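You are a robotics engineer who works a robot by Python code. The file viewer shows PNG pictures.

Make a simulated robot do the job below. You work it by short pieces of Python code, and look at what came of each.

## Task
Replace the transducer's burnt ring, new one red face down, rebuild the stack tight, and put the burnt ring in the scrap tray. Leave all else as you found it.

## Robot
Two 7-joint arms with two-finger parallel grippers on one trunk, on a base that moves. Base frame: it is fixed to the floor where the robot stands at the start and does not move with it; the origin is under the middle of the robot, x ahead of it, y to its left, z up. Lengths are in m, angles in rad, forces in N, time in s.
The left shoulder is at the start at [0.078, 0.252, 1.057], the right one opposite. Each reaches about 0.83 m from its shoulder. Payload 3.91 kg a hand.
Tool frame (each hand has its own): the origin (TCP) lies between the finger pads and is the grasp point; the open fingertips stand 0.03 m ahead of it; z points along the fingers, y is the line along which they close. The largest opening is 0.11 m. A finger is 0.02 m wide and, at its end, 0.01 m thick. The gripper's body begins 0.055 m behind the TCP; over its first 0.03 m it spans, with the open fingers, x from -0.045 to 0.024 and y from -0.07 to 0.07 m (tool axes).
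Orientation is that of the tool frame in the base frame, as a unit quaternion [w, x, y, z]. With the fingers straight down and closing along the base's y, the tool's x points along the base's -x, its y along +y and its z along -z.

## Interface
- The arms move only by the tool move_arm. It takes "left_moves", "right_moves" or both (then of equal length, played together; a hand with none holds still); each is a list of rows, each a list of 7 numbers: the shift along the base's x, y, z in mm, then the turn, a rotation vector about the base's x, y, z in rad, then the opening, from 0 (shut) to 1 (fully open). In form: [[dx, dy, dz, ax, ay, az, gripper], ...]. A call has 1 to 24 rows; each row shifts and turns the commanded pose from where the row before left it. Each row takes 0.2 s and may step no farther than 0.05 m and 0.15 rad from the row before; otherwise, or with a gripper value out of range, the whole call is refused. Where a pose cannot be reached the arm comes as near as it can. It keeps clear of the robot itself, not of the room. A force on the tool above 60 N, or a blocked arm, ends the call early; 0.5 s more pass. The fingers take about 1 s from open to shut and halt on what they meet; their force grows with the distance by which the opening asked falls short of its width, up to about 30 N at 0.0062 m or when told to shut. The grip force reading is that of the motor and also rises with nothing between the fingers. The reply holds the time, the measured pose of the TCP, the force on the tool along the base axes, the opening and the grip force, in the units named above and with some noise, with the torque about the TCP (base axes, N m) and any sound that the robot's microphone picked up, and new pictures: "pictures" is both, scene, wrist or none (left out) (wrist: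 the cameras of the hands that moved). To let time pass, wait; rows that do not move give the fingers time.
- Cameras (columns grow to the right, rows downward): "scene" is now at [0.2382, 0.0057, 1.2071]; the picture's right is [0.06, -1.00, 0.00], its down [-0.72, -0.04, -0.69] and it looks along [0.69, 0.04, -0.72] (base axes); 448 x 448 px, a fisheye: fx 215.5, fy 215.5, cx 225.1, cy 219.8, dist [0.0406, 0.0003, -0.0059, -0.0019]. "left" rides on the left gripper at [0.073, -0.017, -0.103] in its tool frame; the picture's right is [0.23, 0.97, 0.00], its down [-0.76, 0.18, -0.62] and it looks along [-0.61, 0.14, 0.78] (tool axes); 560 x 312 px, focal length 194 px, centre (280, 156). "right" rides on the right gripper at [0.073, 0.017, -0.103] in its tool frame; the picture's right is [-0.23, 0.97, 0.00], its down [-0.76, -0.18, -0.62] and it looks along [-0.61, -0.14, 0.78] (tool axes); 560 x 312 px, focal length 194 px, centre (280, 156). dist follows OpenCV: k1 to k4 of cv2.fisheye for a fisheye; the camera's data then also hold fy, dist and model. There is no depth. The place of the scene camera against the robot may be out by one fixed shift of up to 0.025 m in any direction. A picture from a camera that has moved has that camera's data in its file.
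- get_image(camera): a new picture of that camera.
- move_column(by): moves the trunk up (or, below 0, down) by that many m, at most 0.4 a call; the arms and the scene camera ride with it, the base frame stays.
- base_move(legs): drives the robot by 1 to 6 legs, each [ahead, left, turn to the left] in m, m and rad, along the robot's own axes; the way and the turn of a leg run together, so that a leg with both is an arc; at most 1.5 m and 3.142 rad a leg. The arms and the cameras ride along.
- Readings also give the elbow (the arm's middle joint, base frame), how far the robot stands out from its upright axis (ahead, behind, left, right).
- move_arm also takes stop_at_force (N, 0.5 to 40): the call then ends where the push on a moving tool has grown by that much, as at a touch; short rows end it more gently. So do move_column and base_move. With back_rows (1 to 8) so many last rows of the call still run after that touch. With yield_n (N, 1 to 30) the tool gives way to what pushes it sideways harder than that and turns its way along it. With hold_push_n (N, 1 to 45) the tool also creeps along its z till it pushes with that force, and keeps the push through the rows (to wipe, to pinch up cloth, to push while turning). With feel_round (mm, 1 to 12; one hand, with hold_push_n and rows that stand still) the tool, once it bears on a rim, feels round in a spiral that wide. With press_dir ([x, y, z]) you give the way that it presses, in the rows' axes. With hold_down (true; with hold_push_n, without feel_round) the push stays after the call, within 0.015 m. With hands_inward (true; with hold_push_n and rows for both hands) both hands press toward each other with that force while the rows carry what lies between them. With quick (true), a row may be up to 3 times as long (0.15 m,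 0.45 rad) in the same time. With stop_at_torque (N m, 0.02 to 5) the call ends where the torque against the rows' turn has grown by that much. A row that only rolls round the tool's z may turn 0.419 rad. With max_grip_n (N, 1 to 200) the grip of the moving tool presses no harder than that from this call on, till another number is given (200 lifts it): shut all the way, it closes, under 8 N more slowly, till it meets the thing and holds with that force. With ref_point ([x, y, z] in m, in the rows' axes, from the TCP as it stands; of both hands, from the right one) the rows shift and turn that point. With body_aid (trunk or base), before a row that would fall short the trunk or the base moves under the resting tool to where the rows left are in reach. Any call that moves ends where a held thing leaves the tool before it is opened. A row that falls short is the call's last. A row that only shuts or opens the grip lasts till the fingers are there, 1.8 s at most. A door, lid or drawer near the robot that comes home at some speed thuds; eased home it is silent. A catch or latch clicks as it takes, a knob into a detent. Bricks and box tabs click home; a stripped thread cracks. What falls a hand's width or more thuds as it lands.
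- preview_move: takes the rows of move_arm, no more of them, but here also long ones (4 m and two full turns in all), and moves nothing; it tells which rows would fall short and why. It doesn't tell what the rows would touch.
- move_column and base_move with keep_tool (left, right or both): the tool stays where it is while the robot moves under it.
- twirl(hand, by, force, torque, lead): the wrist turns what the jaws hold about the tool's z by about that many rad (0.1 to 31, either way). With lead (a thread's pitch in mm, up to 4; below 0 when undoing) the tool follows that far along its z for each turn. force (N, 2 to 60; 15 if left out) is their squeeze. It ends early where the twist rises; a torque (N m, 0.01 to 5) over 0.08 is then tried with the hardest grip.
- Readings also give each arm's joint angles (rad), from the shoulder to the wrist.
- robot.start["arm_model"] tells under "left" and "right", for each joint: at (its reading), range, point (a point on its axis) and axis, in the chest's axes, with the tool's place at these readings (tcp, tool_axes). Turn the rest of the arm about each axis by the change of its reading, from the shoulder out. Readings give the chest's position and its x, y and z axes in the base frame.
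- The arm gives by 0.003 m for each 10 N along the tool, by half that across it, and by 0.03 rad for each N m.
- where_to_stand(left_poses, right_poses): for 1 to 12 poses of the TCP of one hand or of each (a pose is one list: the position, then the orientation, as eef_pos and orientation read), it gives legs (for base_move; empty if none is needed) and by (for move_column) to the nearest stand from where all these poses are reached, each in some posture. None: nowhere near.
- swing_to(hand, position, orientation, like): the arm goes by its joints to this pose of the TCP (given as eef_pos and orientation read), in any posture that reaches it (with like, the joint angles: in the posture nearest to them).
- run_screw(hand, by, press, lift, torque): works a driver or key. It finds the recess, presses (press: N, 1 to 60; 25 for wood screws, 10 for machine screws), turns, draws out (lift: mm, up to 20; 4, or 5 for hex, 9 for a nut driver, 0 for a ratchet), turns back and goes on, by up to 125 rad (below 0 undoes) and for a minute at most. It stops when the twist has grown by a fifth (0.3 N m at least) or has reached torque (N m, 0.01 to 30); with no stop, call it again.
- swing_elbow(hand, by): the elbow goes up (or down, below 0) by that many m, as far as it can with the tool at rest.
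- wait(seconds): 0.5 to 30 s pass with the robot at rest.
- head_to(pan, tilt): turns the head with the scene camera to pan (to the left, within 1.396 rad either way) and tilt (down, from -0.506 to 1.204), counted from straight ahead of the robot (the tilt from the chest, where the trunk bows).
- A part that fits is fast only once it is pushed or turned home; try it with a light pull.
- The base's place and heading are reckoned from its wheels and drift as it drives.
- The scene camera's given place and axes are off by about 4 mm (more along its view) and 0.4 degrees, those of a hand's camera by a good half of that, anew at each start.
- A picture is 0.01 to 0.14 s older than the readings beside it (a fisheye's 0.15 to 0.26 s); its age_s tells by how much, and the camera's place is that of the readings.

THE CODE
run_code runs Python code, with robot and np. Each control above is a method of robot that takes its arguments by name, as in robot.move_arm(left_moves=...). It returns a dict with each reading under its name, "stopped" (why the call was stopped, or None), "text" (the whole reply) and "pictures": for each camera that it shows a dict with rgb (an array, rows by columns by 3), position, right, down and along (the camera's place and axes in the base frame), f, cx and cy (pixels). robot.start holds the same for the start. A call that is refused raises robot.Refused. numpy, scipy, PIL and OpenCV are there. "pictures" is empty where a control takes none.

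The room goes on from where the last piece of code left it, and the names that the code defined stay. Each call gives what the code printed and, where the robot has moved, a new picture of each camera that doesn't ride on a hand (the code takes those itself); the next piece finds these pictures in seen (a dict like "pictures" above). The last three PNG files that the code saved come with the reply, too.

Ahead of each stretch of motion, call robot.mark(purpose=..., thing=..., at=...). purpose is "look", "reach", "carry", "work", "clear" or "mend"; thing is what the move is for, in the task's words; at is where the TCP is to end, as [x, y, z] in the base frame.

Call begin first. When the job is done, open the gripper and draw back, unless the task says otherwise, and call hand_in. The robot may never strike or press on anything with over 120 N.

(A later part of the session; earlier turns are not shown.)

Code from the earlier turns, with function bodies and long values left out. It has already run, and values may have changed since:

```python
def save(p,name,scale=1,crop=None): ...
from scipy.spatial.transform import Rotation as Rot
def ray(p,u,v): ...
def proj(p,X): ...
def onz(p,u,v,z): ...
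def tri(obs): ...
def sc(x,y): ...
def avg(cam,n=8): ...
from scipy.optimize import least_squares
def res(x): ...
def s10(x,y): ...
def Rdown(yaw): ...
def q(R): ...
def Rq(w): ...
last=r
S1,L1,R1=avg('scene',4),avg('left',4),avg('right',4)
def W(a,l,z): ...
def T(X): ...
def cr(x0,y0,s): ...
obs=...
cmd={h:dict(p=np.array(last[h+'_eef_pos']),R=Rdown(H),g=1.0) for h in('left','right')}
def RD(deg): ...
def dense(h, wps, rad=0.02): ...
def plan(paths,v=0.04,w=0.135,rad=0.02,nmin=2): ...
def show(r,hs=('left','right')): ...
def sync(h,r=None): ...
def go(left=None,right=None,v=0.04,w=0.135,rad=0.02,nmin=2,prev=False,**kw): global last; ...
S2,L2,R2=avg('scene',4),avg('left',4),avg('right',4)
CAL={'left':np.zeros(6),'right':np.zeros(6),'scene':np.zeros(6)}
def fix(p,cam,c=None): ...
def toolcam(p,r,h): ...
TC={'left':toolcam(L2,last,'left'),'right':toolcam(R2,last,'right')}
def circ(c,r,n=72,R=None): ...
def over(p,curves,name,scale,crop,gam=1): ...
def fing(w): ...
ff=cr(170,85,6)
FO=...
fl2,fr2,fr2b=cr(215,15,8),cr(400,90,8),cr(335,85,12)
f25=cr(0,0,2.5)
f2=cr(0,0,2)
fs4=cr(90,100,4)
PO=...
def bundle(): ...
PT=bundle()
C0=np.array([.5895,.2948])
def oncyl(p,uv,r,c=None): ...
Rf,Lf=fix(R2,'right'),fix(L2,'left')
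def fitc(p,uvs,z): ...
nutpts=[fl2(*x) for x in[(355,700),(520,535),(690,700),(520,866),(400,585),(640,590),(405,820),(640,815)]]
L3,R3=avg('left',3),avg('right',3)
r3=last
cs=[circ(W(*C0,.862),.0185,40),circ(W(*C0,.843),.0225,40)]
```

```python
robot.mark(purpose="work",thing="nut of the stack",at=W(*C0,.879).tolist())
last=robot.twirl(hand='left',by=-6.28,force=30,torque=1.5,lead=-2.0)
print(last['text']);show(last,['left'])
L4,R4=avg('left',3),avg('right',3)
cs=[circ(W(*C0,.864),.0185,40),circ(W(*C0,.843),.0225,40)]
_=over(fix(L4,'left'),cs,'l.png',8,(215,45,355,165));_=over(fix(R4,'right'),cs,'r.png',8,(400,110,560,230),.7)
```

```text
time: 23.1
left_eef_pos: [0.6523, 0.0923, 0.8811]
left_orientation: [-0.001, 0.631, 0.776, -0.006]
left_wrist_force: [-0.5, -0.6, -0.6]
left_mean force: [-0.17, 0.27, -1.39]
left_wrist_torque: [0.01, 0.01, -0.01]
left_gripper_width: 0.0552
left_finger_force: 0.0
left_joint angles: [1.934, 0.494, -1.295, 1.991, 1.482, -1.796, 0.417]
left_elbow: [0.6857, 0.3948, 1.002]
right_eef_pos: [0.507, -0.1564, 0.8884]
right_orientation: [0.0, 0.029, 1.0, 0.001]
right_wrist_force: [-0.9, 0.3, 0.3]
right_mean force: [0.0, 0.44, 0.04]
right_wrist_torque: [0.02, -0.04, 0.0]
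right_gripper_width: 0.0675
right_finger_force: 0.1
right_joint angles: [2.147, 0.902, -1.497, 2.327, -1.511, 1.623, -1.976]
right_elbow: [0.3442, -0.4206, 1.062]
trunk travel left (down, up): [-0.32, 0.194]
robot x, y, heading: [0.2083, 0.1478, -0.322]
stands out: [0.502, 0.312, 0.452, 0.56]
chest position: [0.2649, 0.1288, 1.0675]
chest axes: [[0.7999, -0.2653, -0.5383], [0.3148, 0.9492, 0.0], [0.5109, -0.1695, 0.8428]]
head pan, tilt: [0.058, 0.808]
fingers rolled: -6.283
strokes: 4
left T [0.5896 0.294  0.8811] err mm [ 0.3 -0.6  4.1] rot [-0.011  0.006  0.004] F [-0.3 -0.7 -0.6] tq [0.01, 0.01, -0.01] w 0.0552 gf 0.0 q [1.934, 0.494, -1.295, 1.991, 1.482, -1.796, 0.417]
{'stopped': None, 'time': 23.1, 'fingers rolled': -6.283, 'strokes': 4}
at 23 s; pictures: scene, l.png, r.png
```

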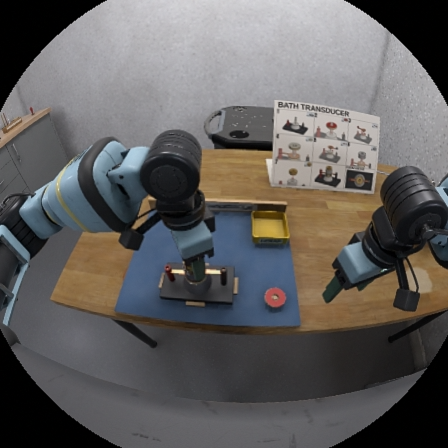

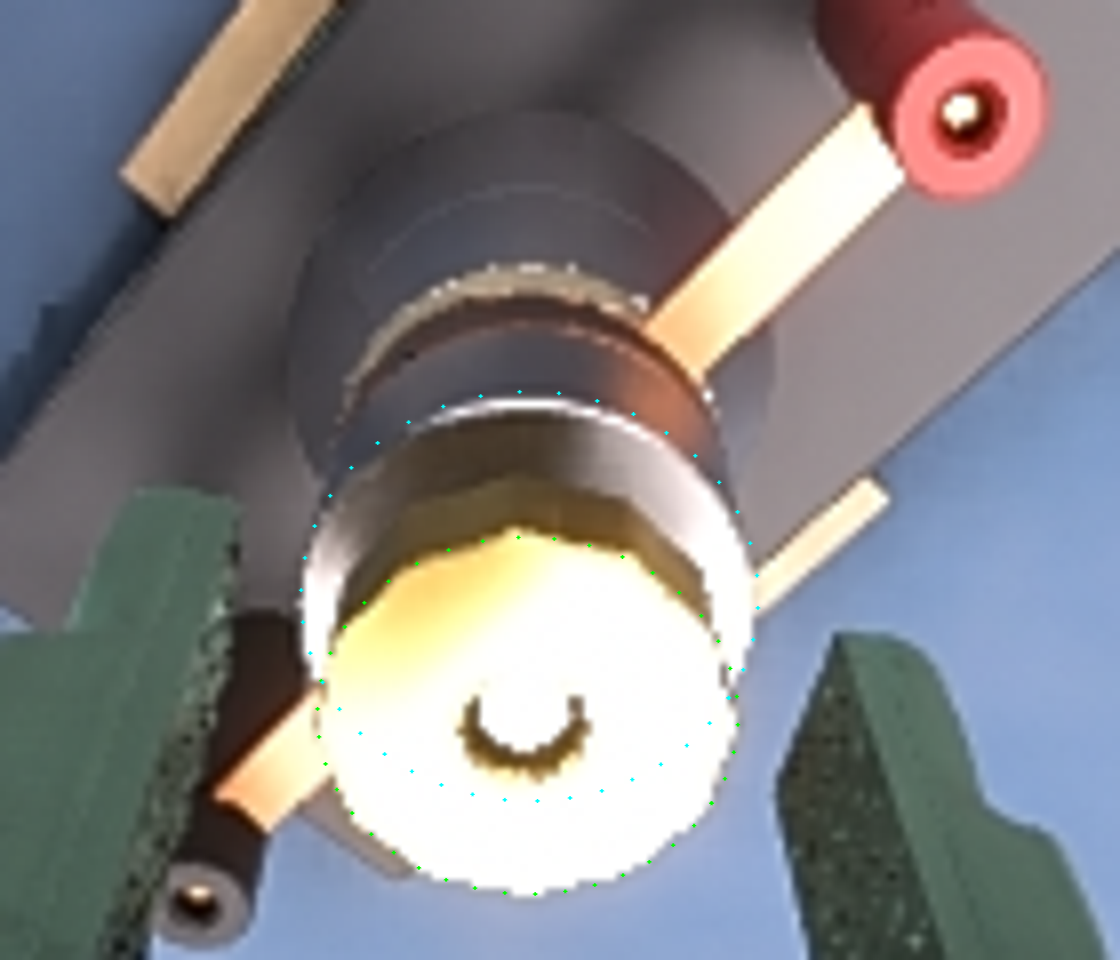

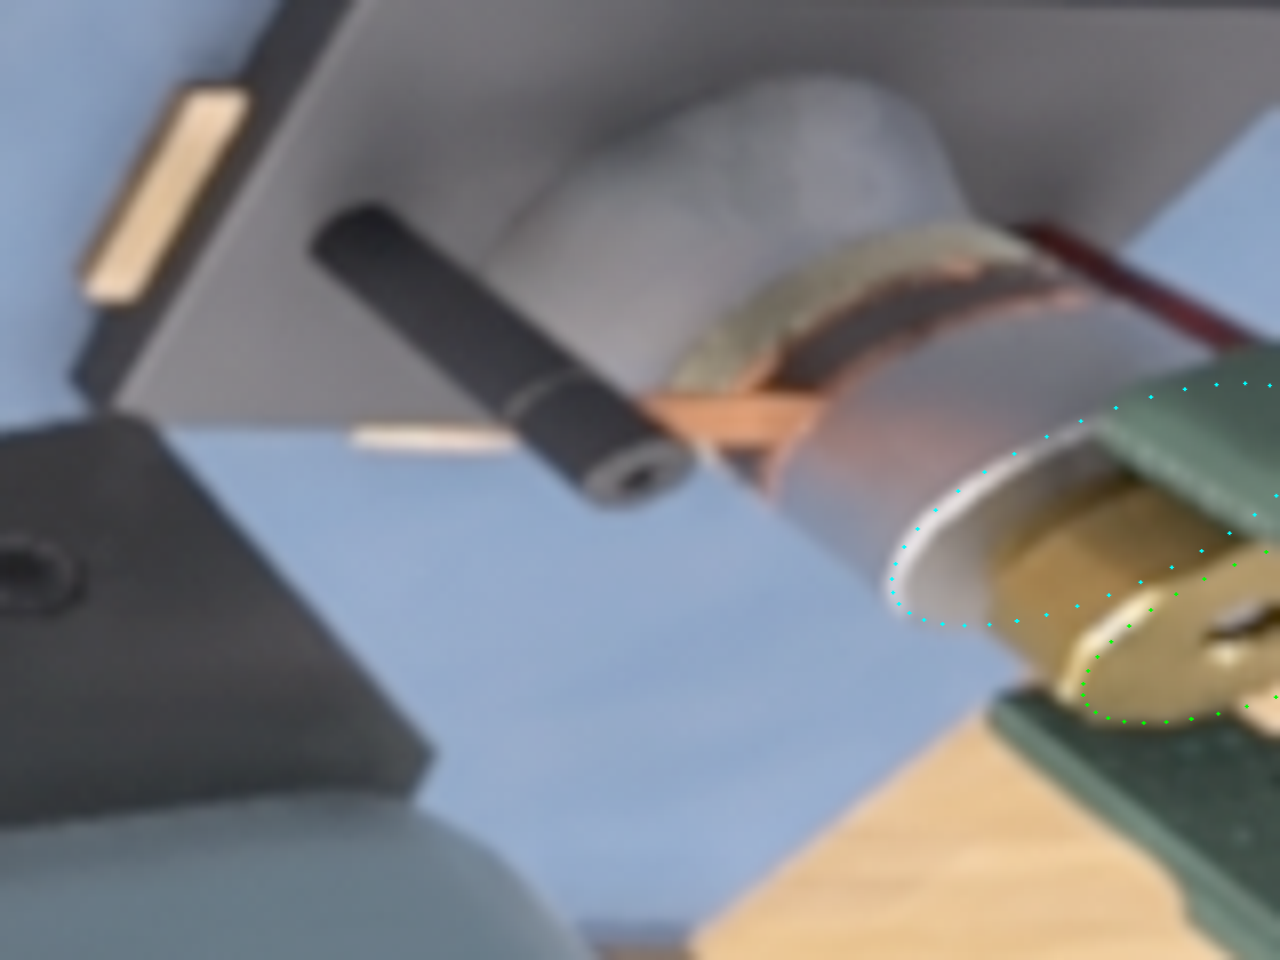

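```python
robot.mark(purpose="work",thing="nut of the stack",at=W(*C0,.884).tolist())
last=robot.twirl(hand='left',by=-12.57,force=20,lead=-1.5)
show(last,['left'])
L5,R5=avg('left',3),avg('right',3)
cs=[circ(W(*C0,.8665),.0185,40),circ(W(*C0,.843),.0225,40)]
_=over(fix(L5,'left'),cs,'l.png',8,(215,45,355,165));_=over(fix(R5,'right'),cs,'r.png',8,(400,110,560,230),.7)
```

```text
left T [0.5918 0.2957 0.8846] err mm [2.5 1.1 7.6] rot [-0.01   0.012  0.001] F [ 0.2 -0.9 -0.8] tq [-0.01, 0.01, 0.02] w 0.0552 gf 0.1 q [1.829, 0.459, -1.162, 1.988, 1.428, -1.911, 0.403]
{'stopped': None, 'time': 55.6, 'fingers rolled': -12.566, 'strokes': 6}
at 56 s; pictures: scene, l.png, r.png
```

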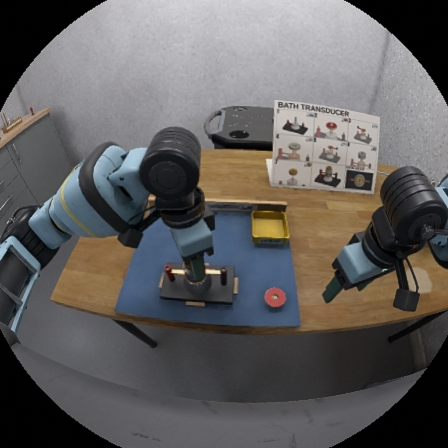

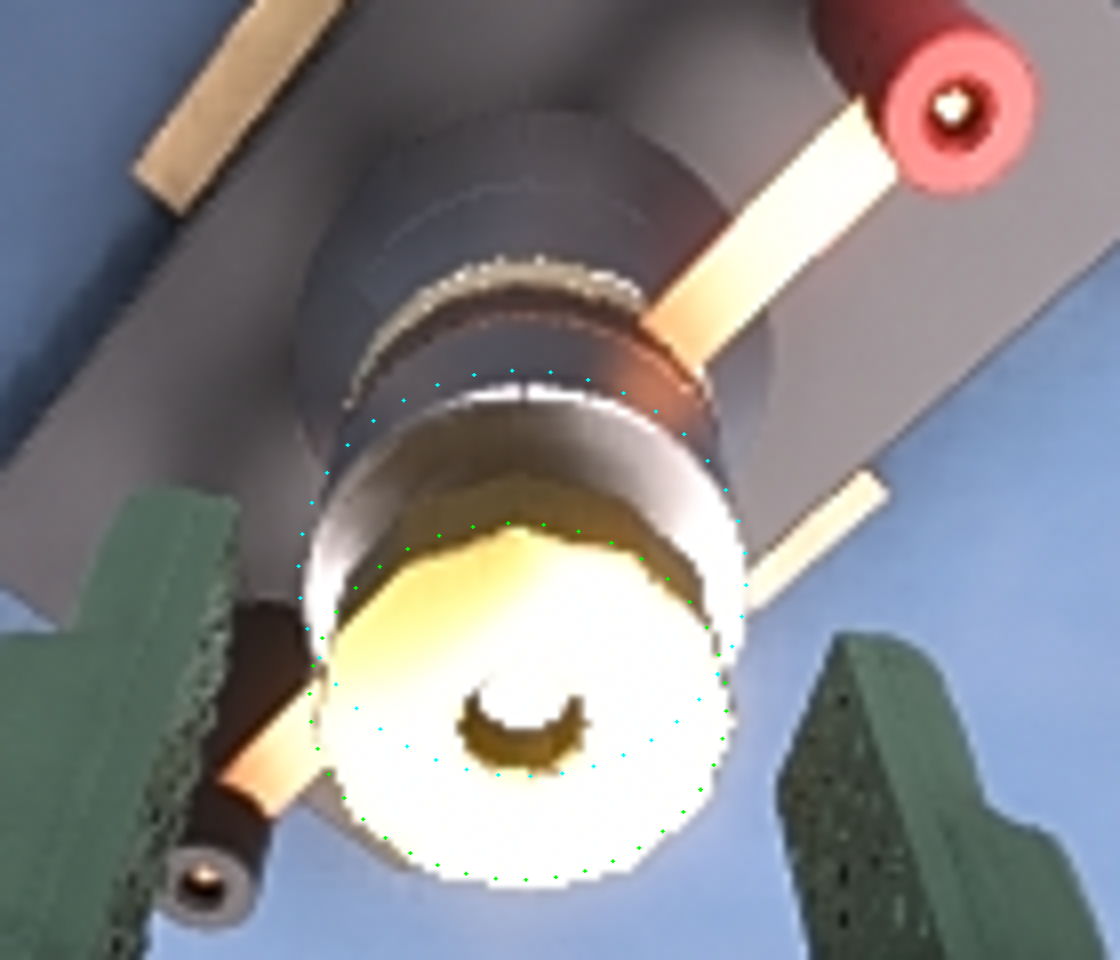

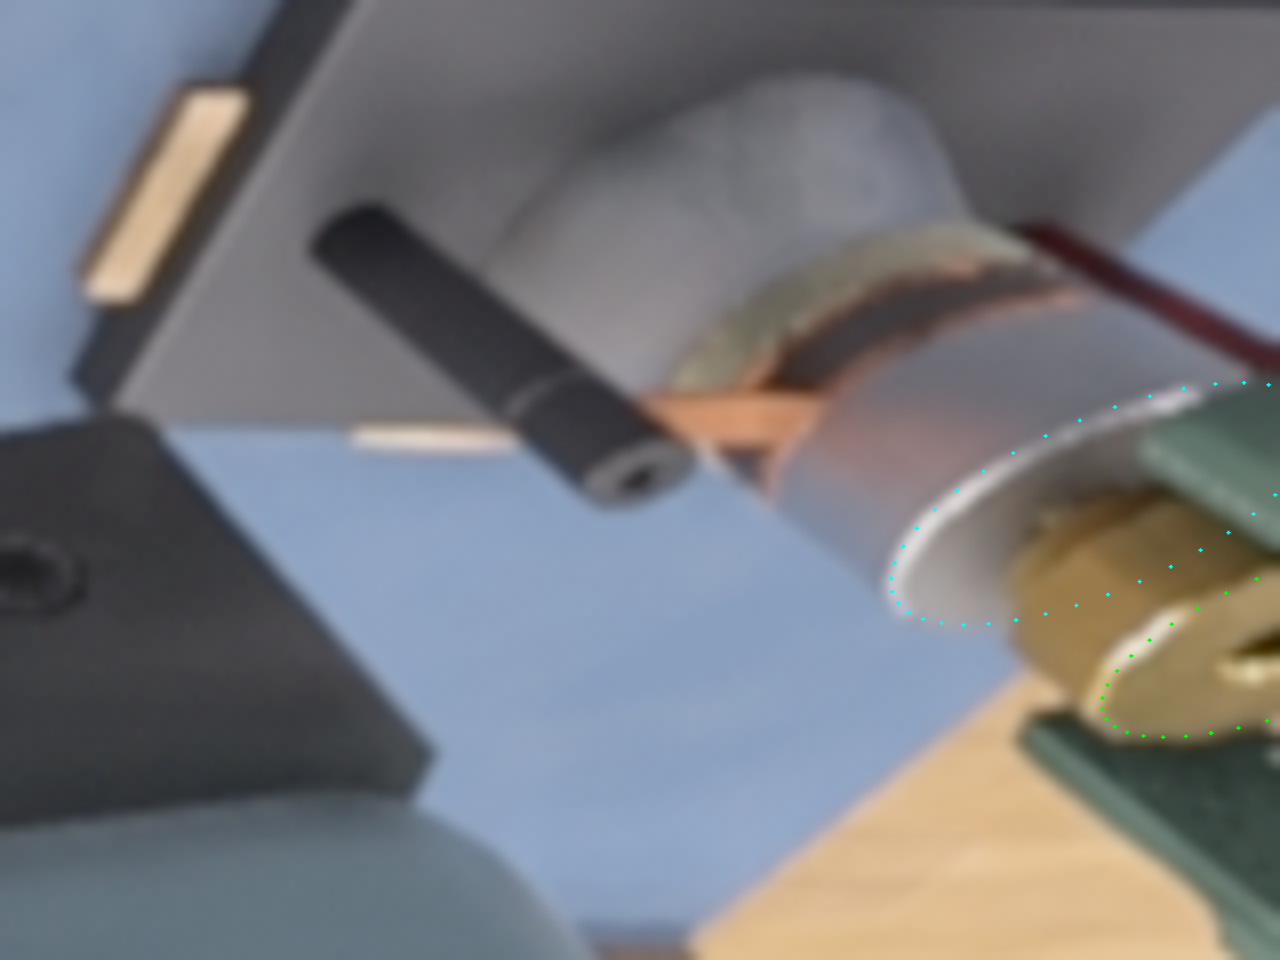

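```python
print(last['left_elbow'])
robot.mark(purpose="work",thing="nut of the stack",at=W(*C0,.892).tolist())
last=robot.twirl(hand='left',by=-25.13,force=20,lead=-1.5)
show(last,['left']);print(last['left_elbow'])
L5,R5=avg('left',3),avg('right',3)
cs=[circ(W(*C0,.8665-last['fingers rolled']/6.283*.0015),.0185,40),circ(W(*C0,.843),.0225,40)]
_=over(fix(L5,'left'),cs,'l.png',8,(215,45,355,165));_=over(fix(R5,'right'),cs,'r.png',8,(400,110,560,230),.7)
```

```text
[0.6817, 0.3875, 0.975]
left T [0.5896 0.2953 0.886 ] err mm [0.3 0.7 9. ] rot [-0.022  0.006 -0.61 ] F [ 0.6 -0.4  0.3] tq [-0.03, 0.02, 0.0] w 0.0562 gf 0.0 q [1.826, 0.461, -1.155, 1.99, 1.429, -1.909, -0.213]
{'stopped': 'it turns too hard, or the strokes slip, at about 0.57 N m', 'time': 93.7, 'fingers rolled': -9.303, 'strokes': 7}
[0.6845, 0.3829, 0.9766]
at 94 s; pictures: scene, l.png, r.png
```

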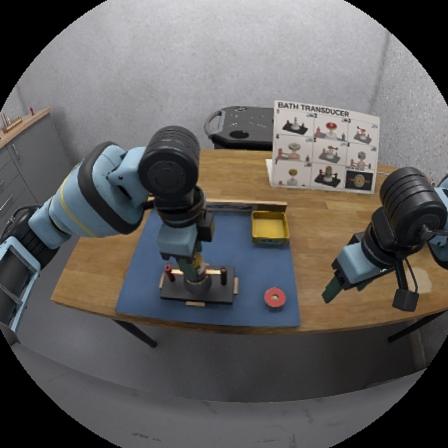

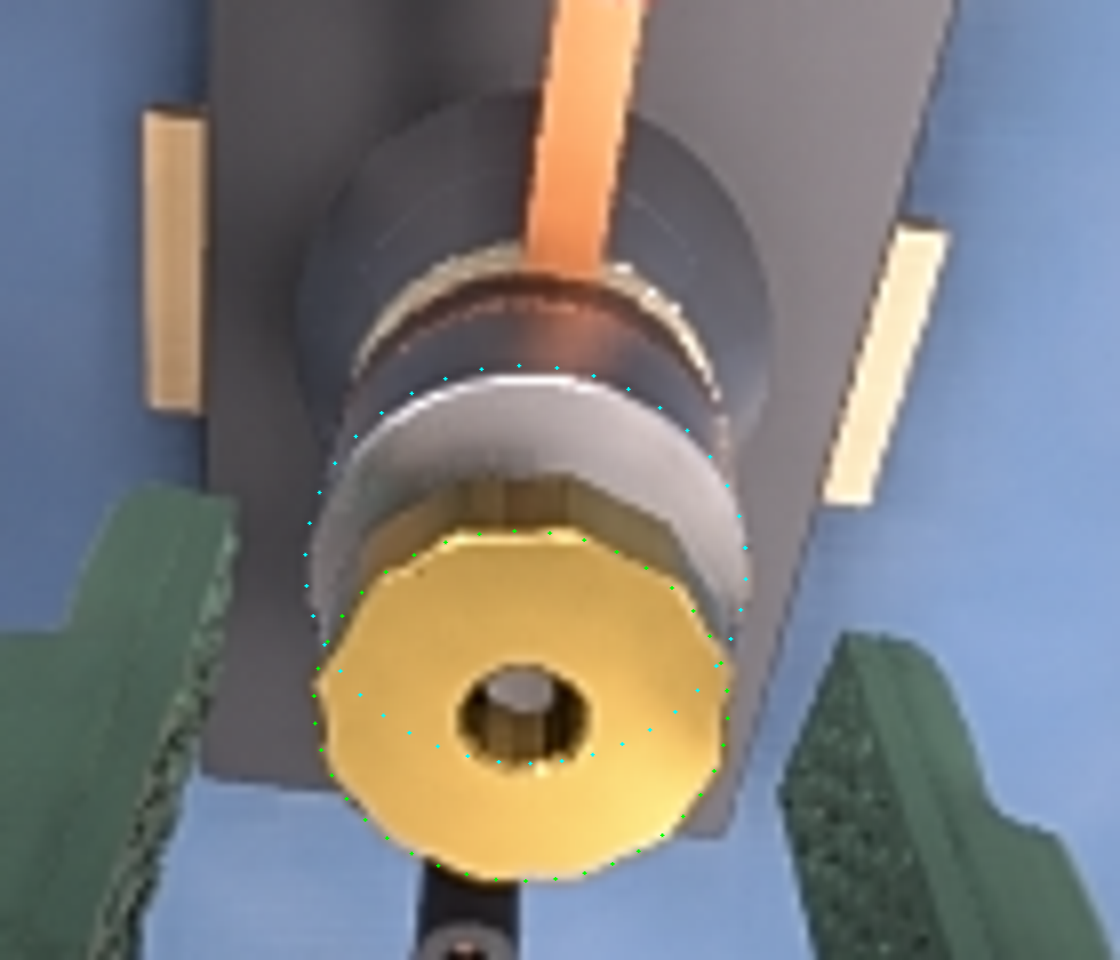

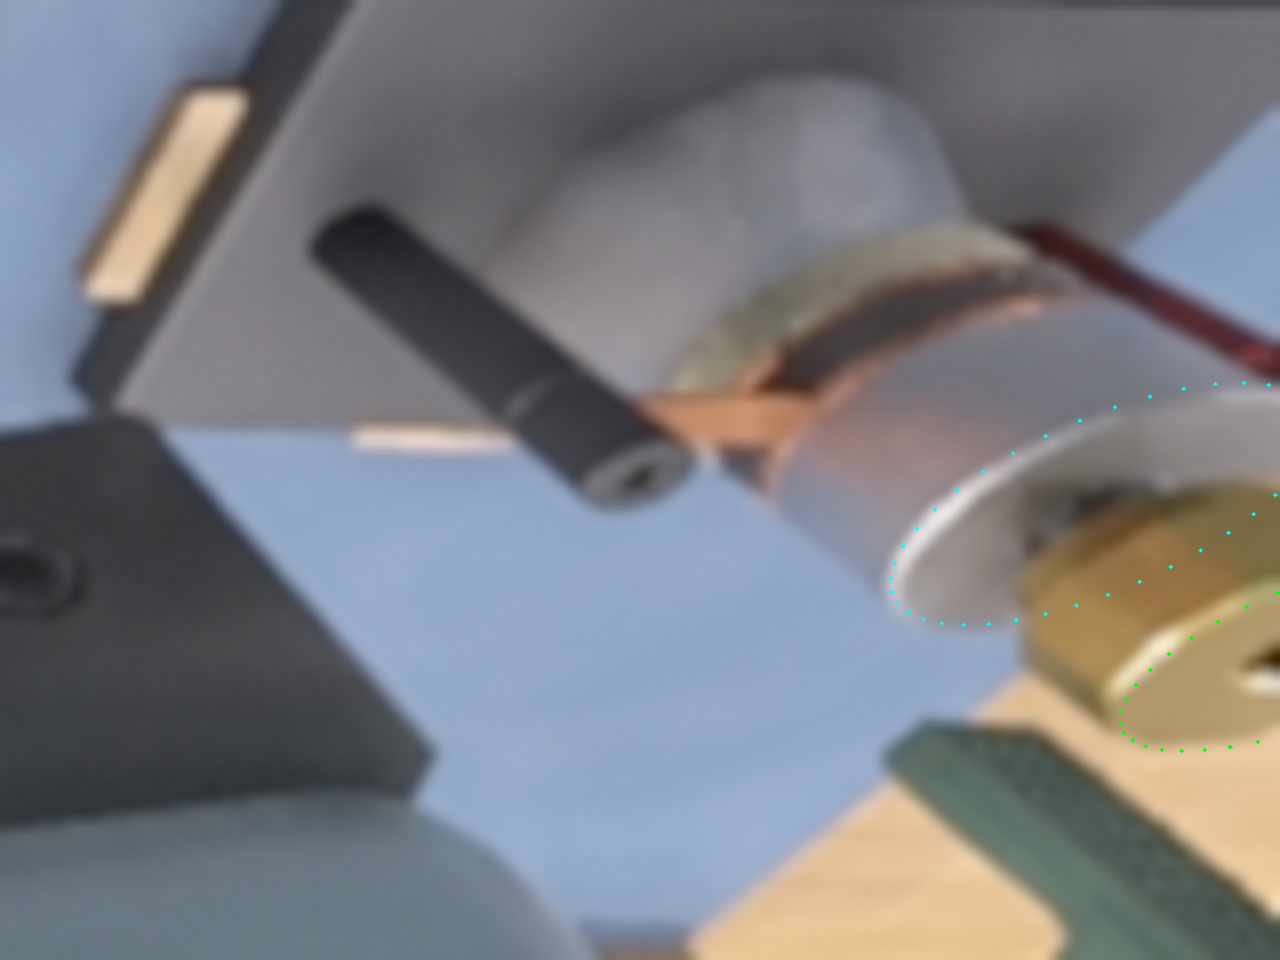

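```python
S5=avg('scene',3);_=over(S5,[],'s.png',5,(40,110,260,310),.7);save(L5,'l.png',2.2)
print(r3['left_elbow'],last['text'])
```

```text
[0.6949, 0.4, 1.0502] time: 93.7
left_eef_pos: [0.6527, 0.0935, 0.886]
left_orientation: [0.001, 0.836, 0.549, -0.011]
left_wrist_force: [0.4, -0.6, 0.3]
left_mean force: [-0.13, -0.24, -0.21]
left_wrist_torque: [-0.03, 0.02, 0.0]
left_gripper_width: 0.0562
left_finger_force: 0.0
left_joint angles: [1.826, 0.461, -1.155, 1.99, 1.429, -1.909, -0.213]
left_elbow: [0.6845, 0.3829, 0.9766]
right_eef_pos: [0.507, -0.1564, 0.8884]
right_orientation: [0.0, 0.029, 1.0, 0.001]
right_wrist_force: [-1.3, -0.6, 0.3]
right_mean force: [-0.28, -0.02, 0.25]
right_wrist_torque: [-0.02, -0.02, 0.01]
right_gripper_width: 0.0675
right_finger_force: 0.1
right_joint angles: [2.143, 0.902, -1.501, 2.327, -1.515, 1.621, -1.977]
right_elbow: [0.3446, -0.4175, 1.0635]
trunk travel left (down, up): [-0.321, 0.193]
robot x, y, heading: [0.2083, 0.1478, -0.322]
stands out: [0.5, 0.312, 0.446, 0.56]
chest position: [0.2643, 0.1297, 1.0686]
chest axes: [[0.8007, -0.2656, -0.537], [0.3148, 0.9492, 0.0], [0.5097, -0.169, 0.8436]]
head pan, tilt: [0.058, 0.808]
fingers rolled: -9.303
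strokes: 7
stopped: it turns too hard, or the strokes slip, at about 0.57 N m
at 94 s; pictures: s.png, l.png
```

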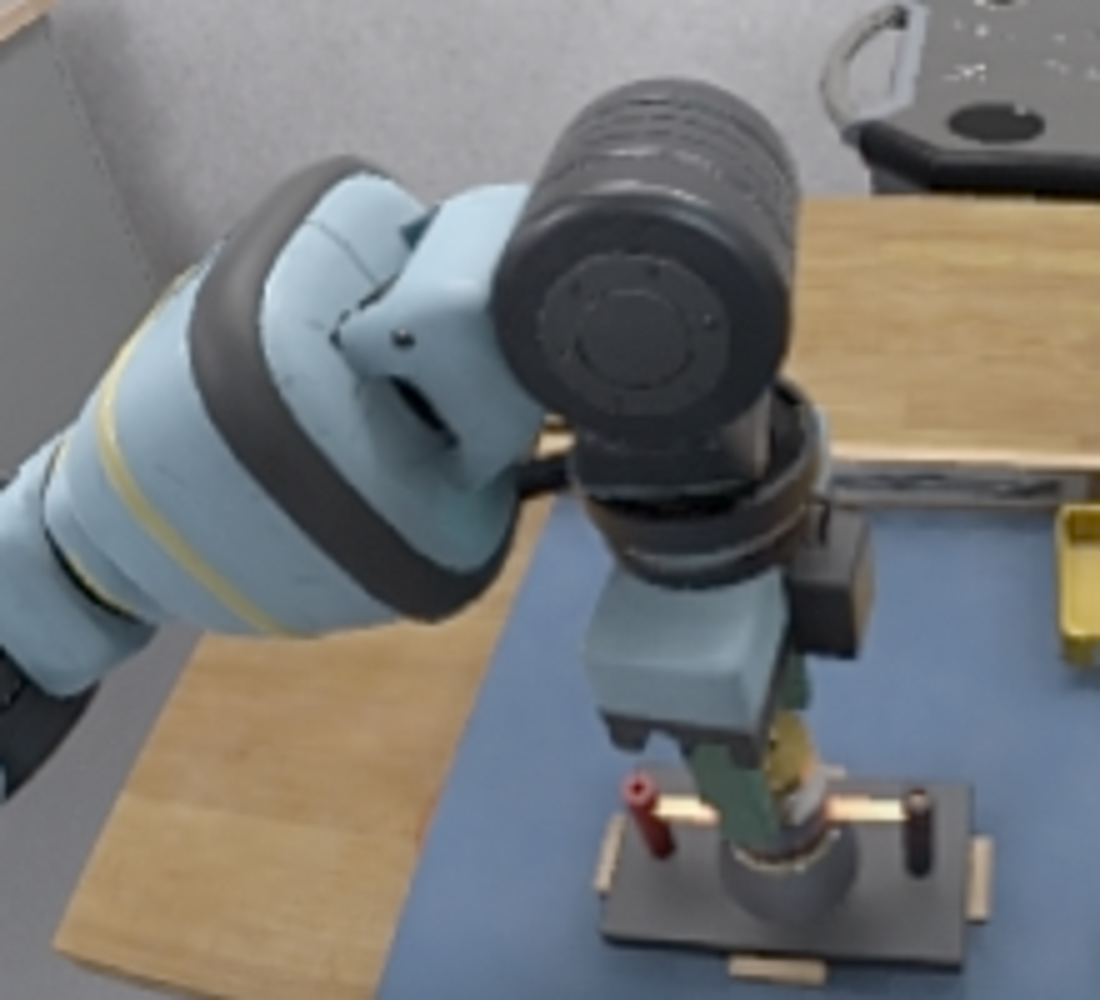

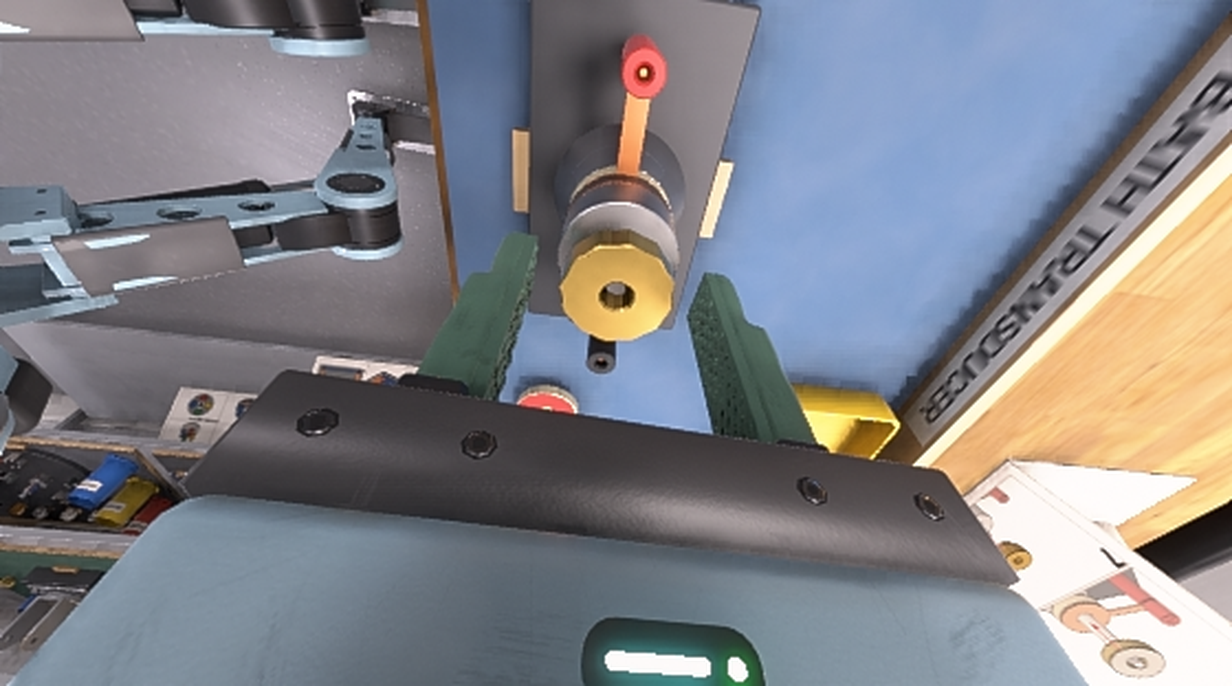

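```python
fl3=cr(215,45,8);Lf=fix(L5,'left')
vs=[fl3(*x) for x in[(455,533),(572,529),(670,578),(733,672),(315,690),(366,597)]]
c,r_,_=fitc(Lf,vs+[fl3(470,880),fl3(590,876)],.868);print(c,r_)
ang=[np.degrees(np.arctan2(*(T(onz(Lf,*v,.868))[:2]-c)[::-1])) for v in vs];print(np.round(ang,1),np.mod(ang,30))
robot.mark(purpose="mend",thing="nut of the stack",at=W(*C0,.884).tolist())
last=robot.swing_elbow(hand='left',by=0.11);show(last,['left']);print(last['left_elbow'])
```

```text
[0.5901 0.2943] 0.019
[115.7  86.7  58.1  24.4 178.5 145.6] [25.6773 26.7072 28.1206 24.4457 28.508  25.5729]
left T [0.5896 0.2954 0.8861] err mm [0.3 0.8 9.1] rot [-0.02   0.005 -0.612] F [ 0.4 -0.2 -0.6] tq [-0.01, 0.0, -0.01] w 0.0562 gf 0.1 q [2.204, 0.527, -1.59, 1.988, 1.644, -1.545, -0.201]
{'stopped': None, 'time': 94.9}
[0.6916, 0.4014, 1.0828]
at 95 s; pictures: scene
```

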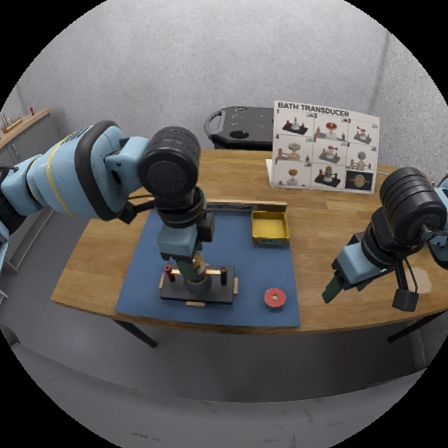

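```python
def grip(h,g,n=1,**kw):
    global last
    last=robot.move_arm(**{h+'_moves':[[0,0,0,0,0,0,g]]*n},**kw);cmd[h]['g']=g;show(last,[h])
    if h+'_mean force' in last: print('meanF',T(last[h+'_mean force']))
sync('left');cmd['left']['g']=.5
go([(W(*C0,.8825),RD(-78.5),.42)],v=.02)
L6=avg('left',3)
cs=[circ(W(*C0,.868),.0187,40),circ(W(*C0,.843),.0225,40)]
_=over(fix(L6,'left'),cs,'l.png',8,(215,45,355,165))
```

```text
left T [0.5886 0.2944 0.8824] err mm [-0.9 -0.4 -0.1] rot [-0.004  0.005 -0.003] F [ 0.8 -0.2  0.4] tq [0.06, 0.03, -0.02] w 0.0474 gf 0.1 q [2.197, 0.52, -1.593, 1.991, 1.627, -1.552, 0.096]
{'stopped': None, 'time': 96.2, "left joints allow a turn about the tool's z of": [2.967, -2.967]}
at 96 s; pictures: scene, l.png
```

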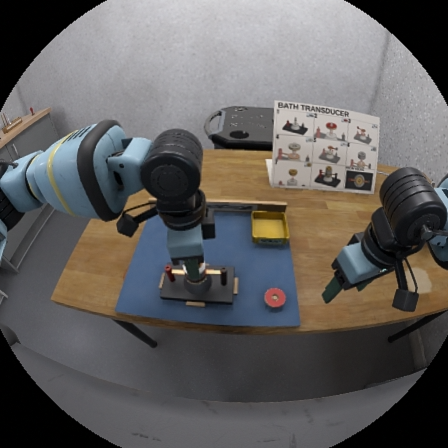

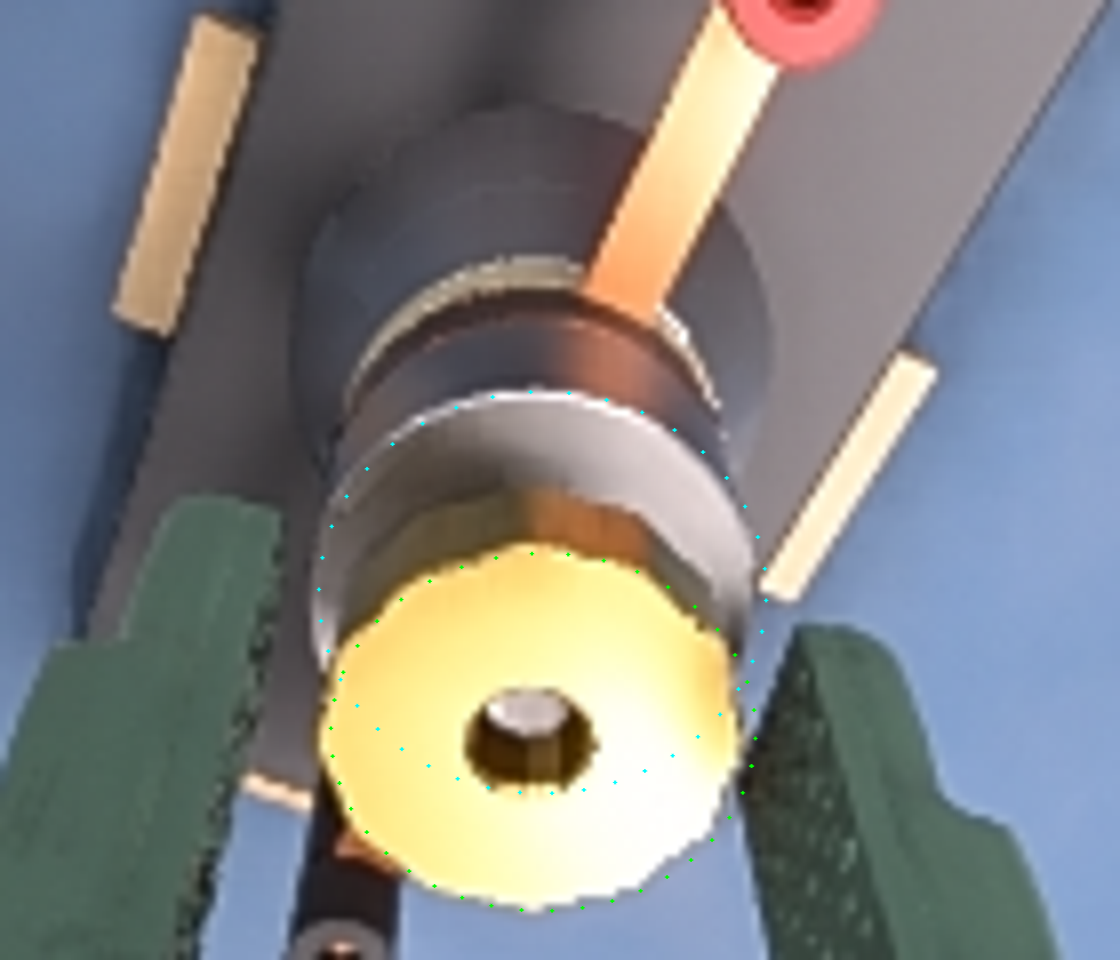

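```python
def intool(h,uv,z): return onz(fix(TC[h],h),*uv,z)
print(intool('left',fl3(531,738),.0145))
robot.mark(purpose="work",thing="nut of the stack",at=W(*C0,.883).tolist())
grip('left',0,1,max_grip_n=20)
def roll(h,ang,dz=0,step=.3,**kw):
    # ang about the base's z (up)
    global last
    n=int(np.ceil(abs(ang)/step))
    last=robot.move_arm(**{h+'_moves':[[0,0,dz/n,0,0,ang/n,cmd[h]['g']]]*n},**kw)
    cmd[h]['p']=cmd[h]['p']+[0,0,dz/1000];cmd[h]['R']=Rot.from_rotvec([0,0,ang])*cmd[h]['R'];show(last,[h])
    if last['stopped']:sync(h)
roll('left',1.0,0.7,step=.15,stop_at_torque=.4)
L6=avg('left',3);R6=avg('right',2)
_=over(fix(L6,'left'),cs,'l.png',8,(215,45,355,165));_=over(fix(R6,'right'),cs,'r.png',8,(400,110,560,230),.7)
```

```text
[0.0005 0.0002 0.0145]
left T [0.589  0.2945 0.8824] err mm [-0.5 -0.3 -0.1] rot [-0.004  0.005 -0.003] F [ 0.3 -0.3 -0.3] tq [0.02, 0.0, 0.0] w 0.0367 gf 17.8 q [2.197, 0.52, -1.593, 1.991, 1.625, -1.552, 0.094]
{'stopped': None, 'time': 97.1, "left joints allow a turn about the tool's z of": [2.967, -2.967]}
meanF [0.4364 0.0823 0.34  ]
left T [0.5898 0.2959 0.8842] err mm [0.3 1.1 1. ] rot [-0.    -0.002 -0.008] F [0.  3.7 0.6] tq [0.04, 0.0, -0.05] w 0.0373 gf 15.8 q [2.224, 0.518, -1.618, 1.995, 1.635, -1.536, 1.094]
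{'stopped': None, 'time': 99.7, "left joints allow a turn about the tool's z of": [4.014, -1.92]}
at 100 s; pictures: scene, l.png, r.png
```

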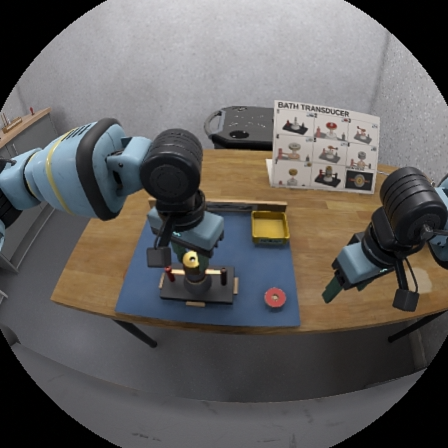

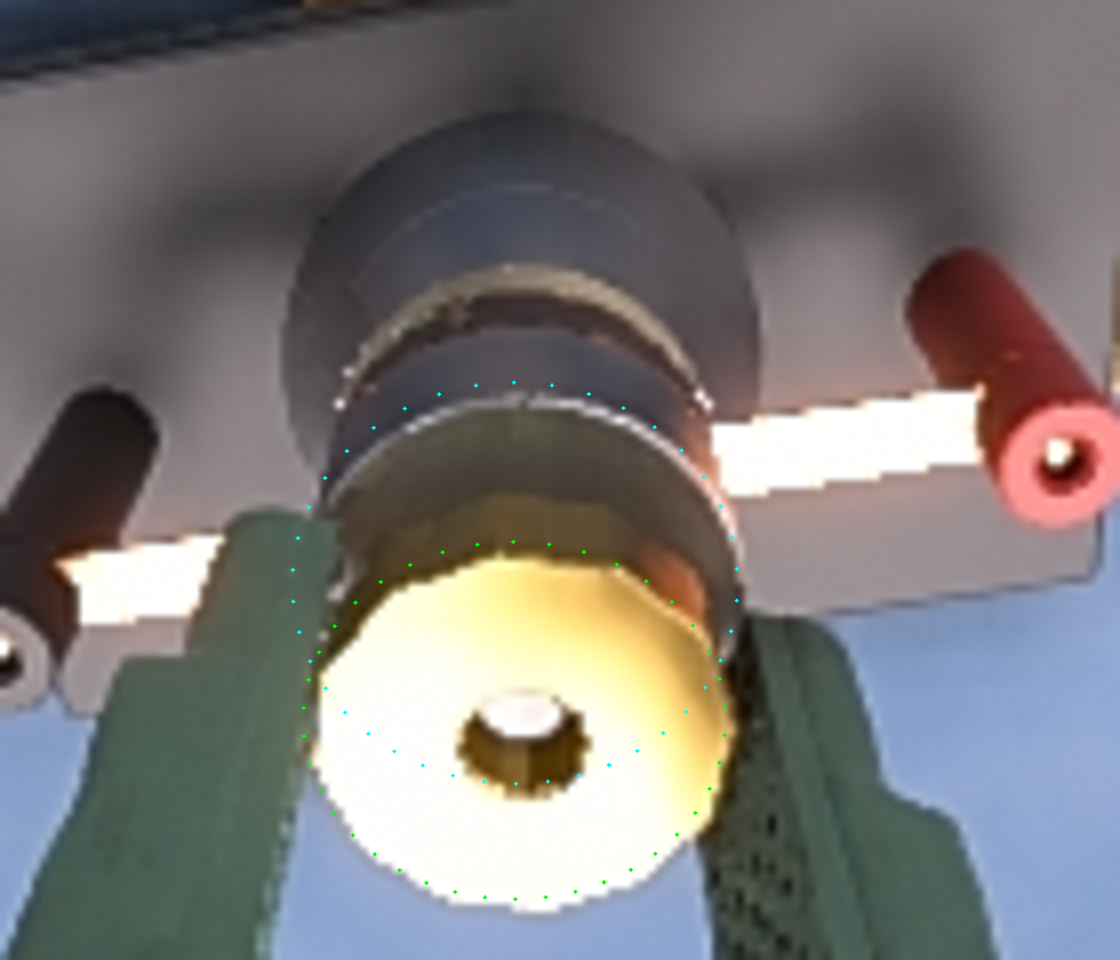

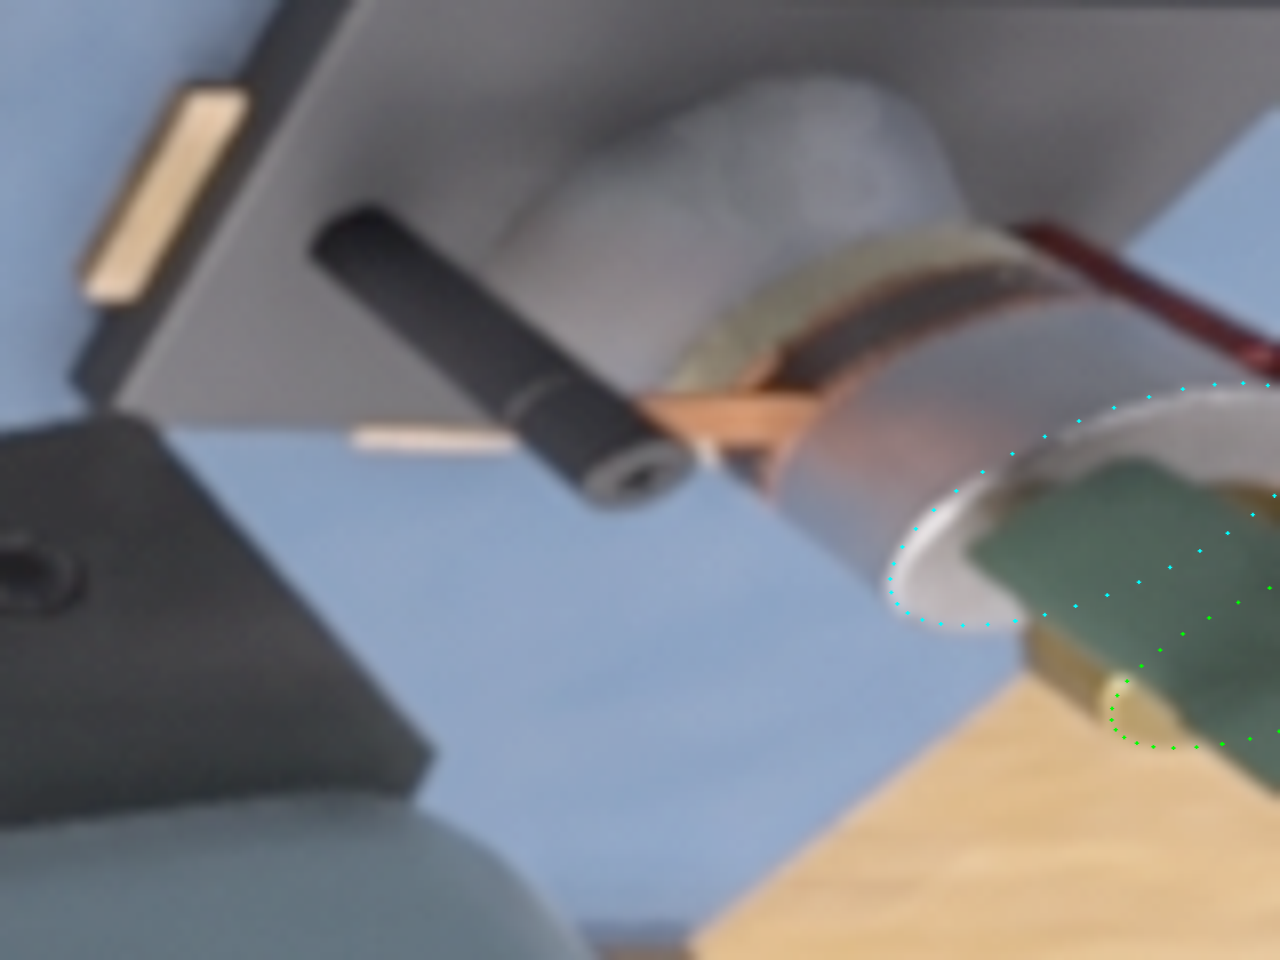

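```python
Lf=fix(L6,'left')
vs=[fl3(*x) for x in[(498,553),(612,565),(390,590),(318,680),(700,628)]]
c,r_,_=fitc(Lf,vs+[fl3(540,912),fl3(311,780),fl3(735,730)],.8683);print(c,r_)
ang=[np.degrees(np.arctan2(*(T(onz(Lf,*v,.8683))[:2]-c)[::-1])) for v in vs];print(np.round(ang,1),np.mod(ang,30))
_=over(Lf,[],'l.png',14,(245,90,320,165),1.0)
r=robot.wait(seconds=1.0);print(T(r['left_mean force']),r['left_wrist_torque'],r['left_gripper_width'],r['left_finger_force'])
```

```text
[0.5907 0.2953] 0.0191
[ 177.2  148.8 -153.7 -120.3  120. ] [27.167  28.8092 26.3458 29.7216 29.972 ]
[-0.1968  3.0231  0.33  ] [0.03, -0.03, -0.06] 0.0369 15.7
at 101 s; pictures: scene, l.png
```

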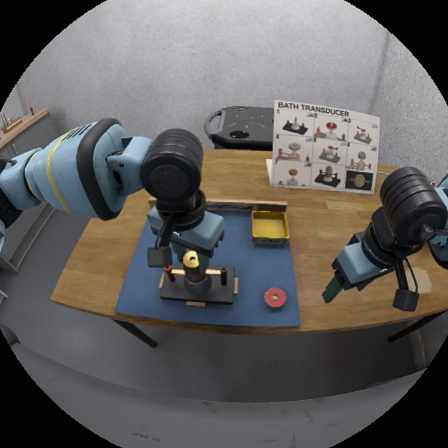

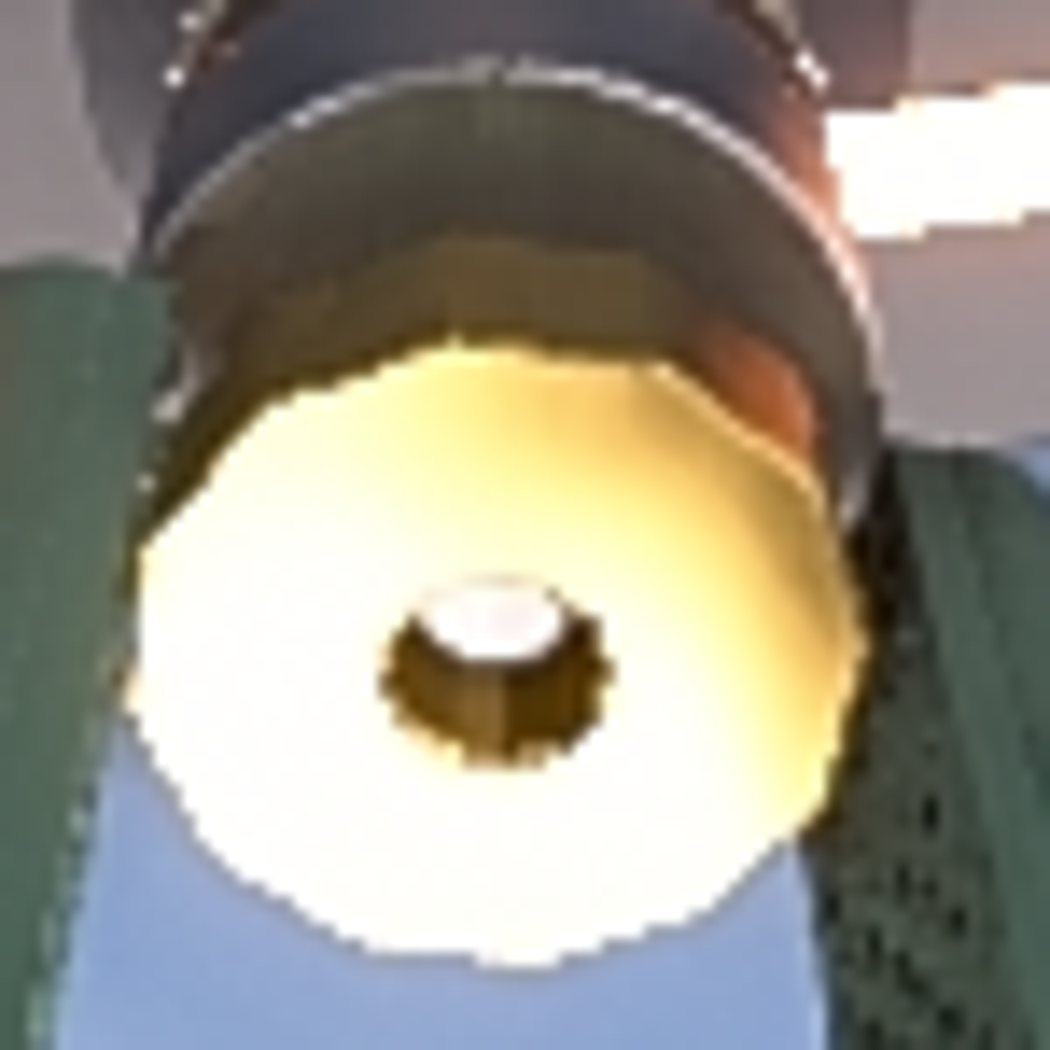

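```python
def step(h,d,n=1,still=0,rot=(0,0,0),**kw):
    # d in mm along the table's axes
    global last
    dw=W(*d);rw=W(*rot);g=cmd[h]['g']
    last=robot.move_arm(**{h+'_moves':[list(dw/n)+list(rw/n)+[g]]*n+[[0,0,0,0,0,0,g]]*still},**kw)
    cmd[h]['p']=cmd[h]['p']+dw/1000;cmd[h]['R']=Rot.from_rotvec(rw)*cmd[h]['R'];show(last,[h])
    if h+'_mean force' in last: print('meanF',T(last[h+'_mean force']))
    if last['stopped']:sync(h)
step('left',(0,.4,4),4,still=3,stop_at_force=5)
L7=avg('left',3);R7=avg('right',2)
_=over(fix(L7,'left'),cs,'l.png',8,(215,45,355,165));_=over(fix(R7,'right'),cs,'r.png',8,(400,110,560,230),.7)
```

```text
left T [0.5897 0.2954 0.8841] err mm [ 0.2  0.2 -3.1] rot [-0.    -0.002 -0.008] F [-0.6  0.3 -0.3] tq [0.0, 0.0, 0.01] w 0.0369 gf 16.0 q [2.222, 0.518, -1.616, 1.995, 1.634, -1.536, 1.096]
{'stopped': "stopped in row 4 (left hand): the force on the tool changed by as much as was asked; the commanded pose now lies on the row's line, as far along as the tool got", 'time': 102.0, "left joints allow a turn about the tool's z of": [4.014, -1.92], 'stopped in row 4 (left hand)': "the force on the tool changed by as much as was asked; the commanded pose now lies on the row's line, as far along as the tool got"}
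at 102 s; pictures: scene, l.png, r.png
```

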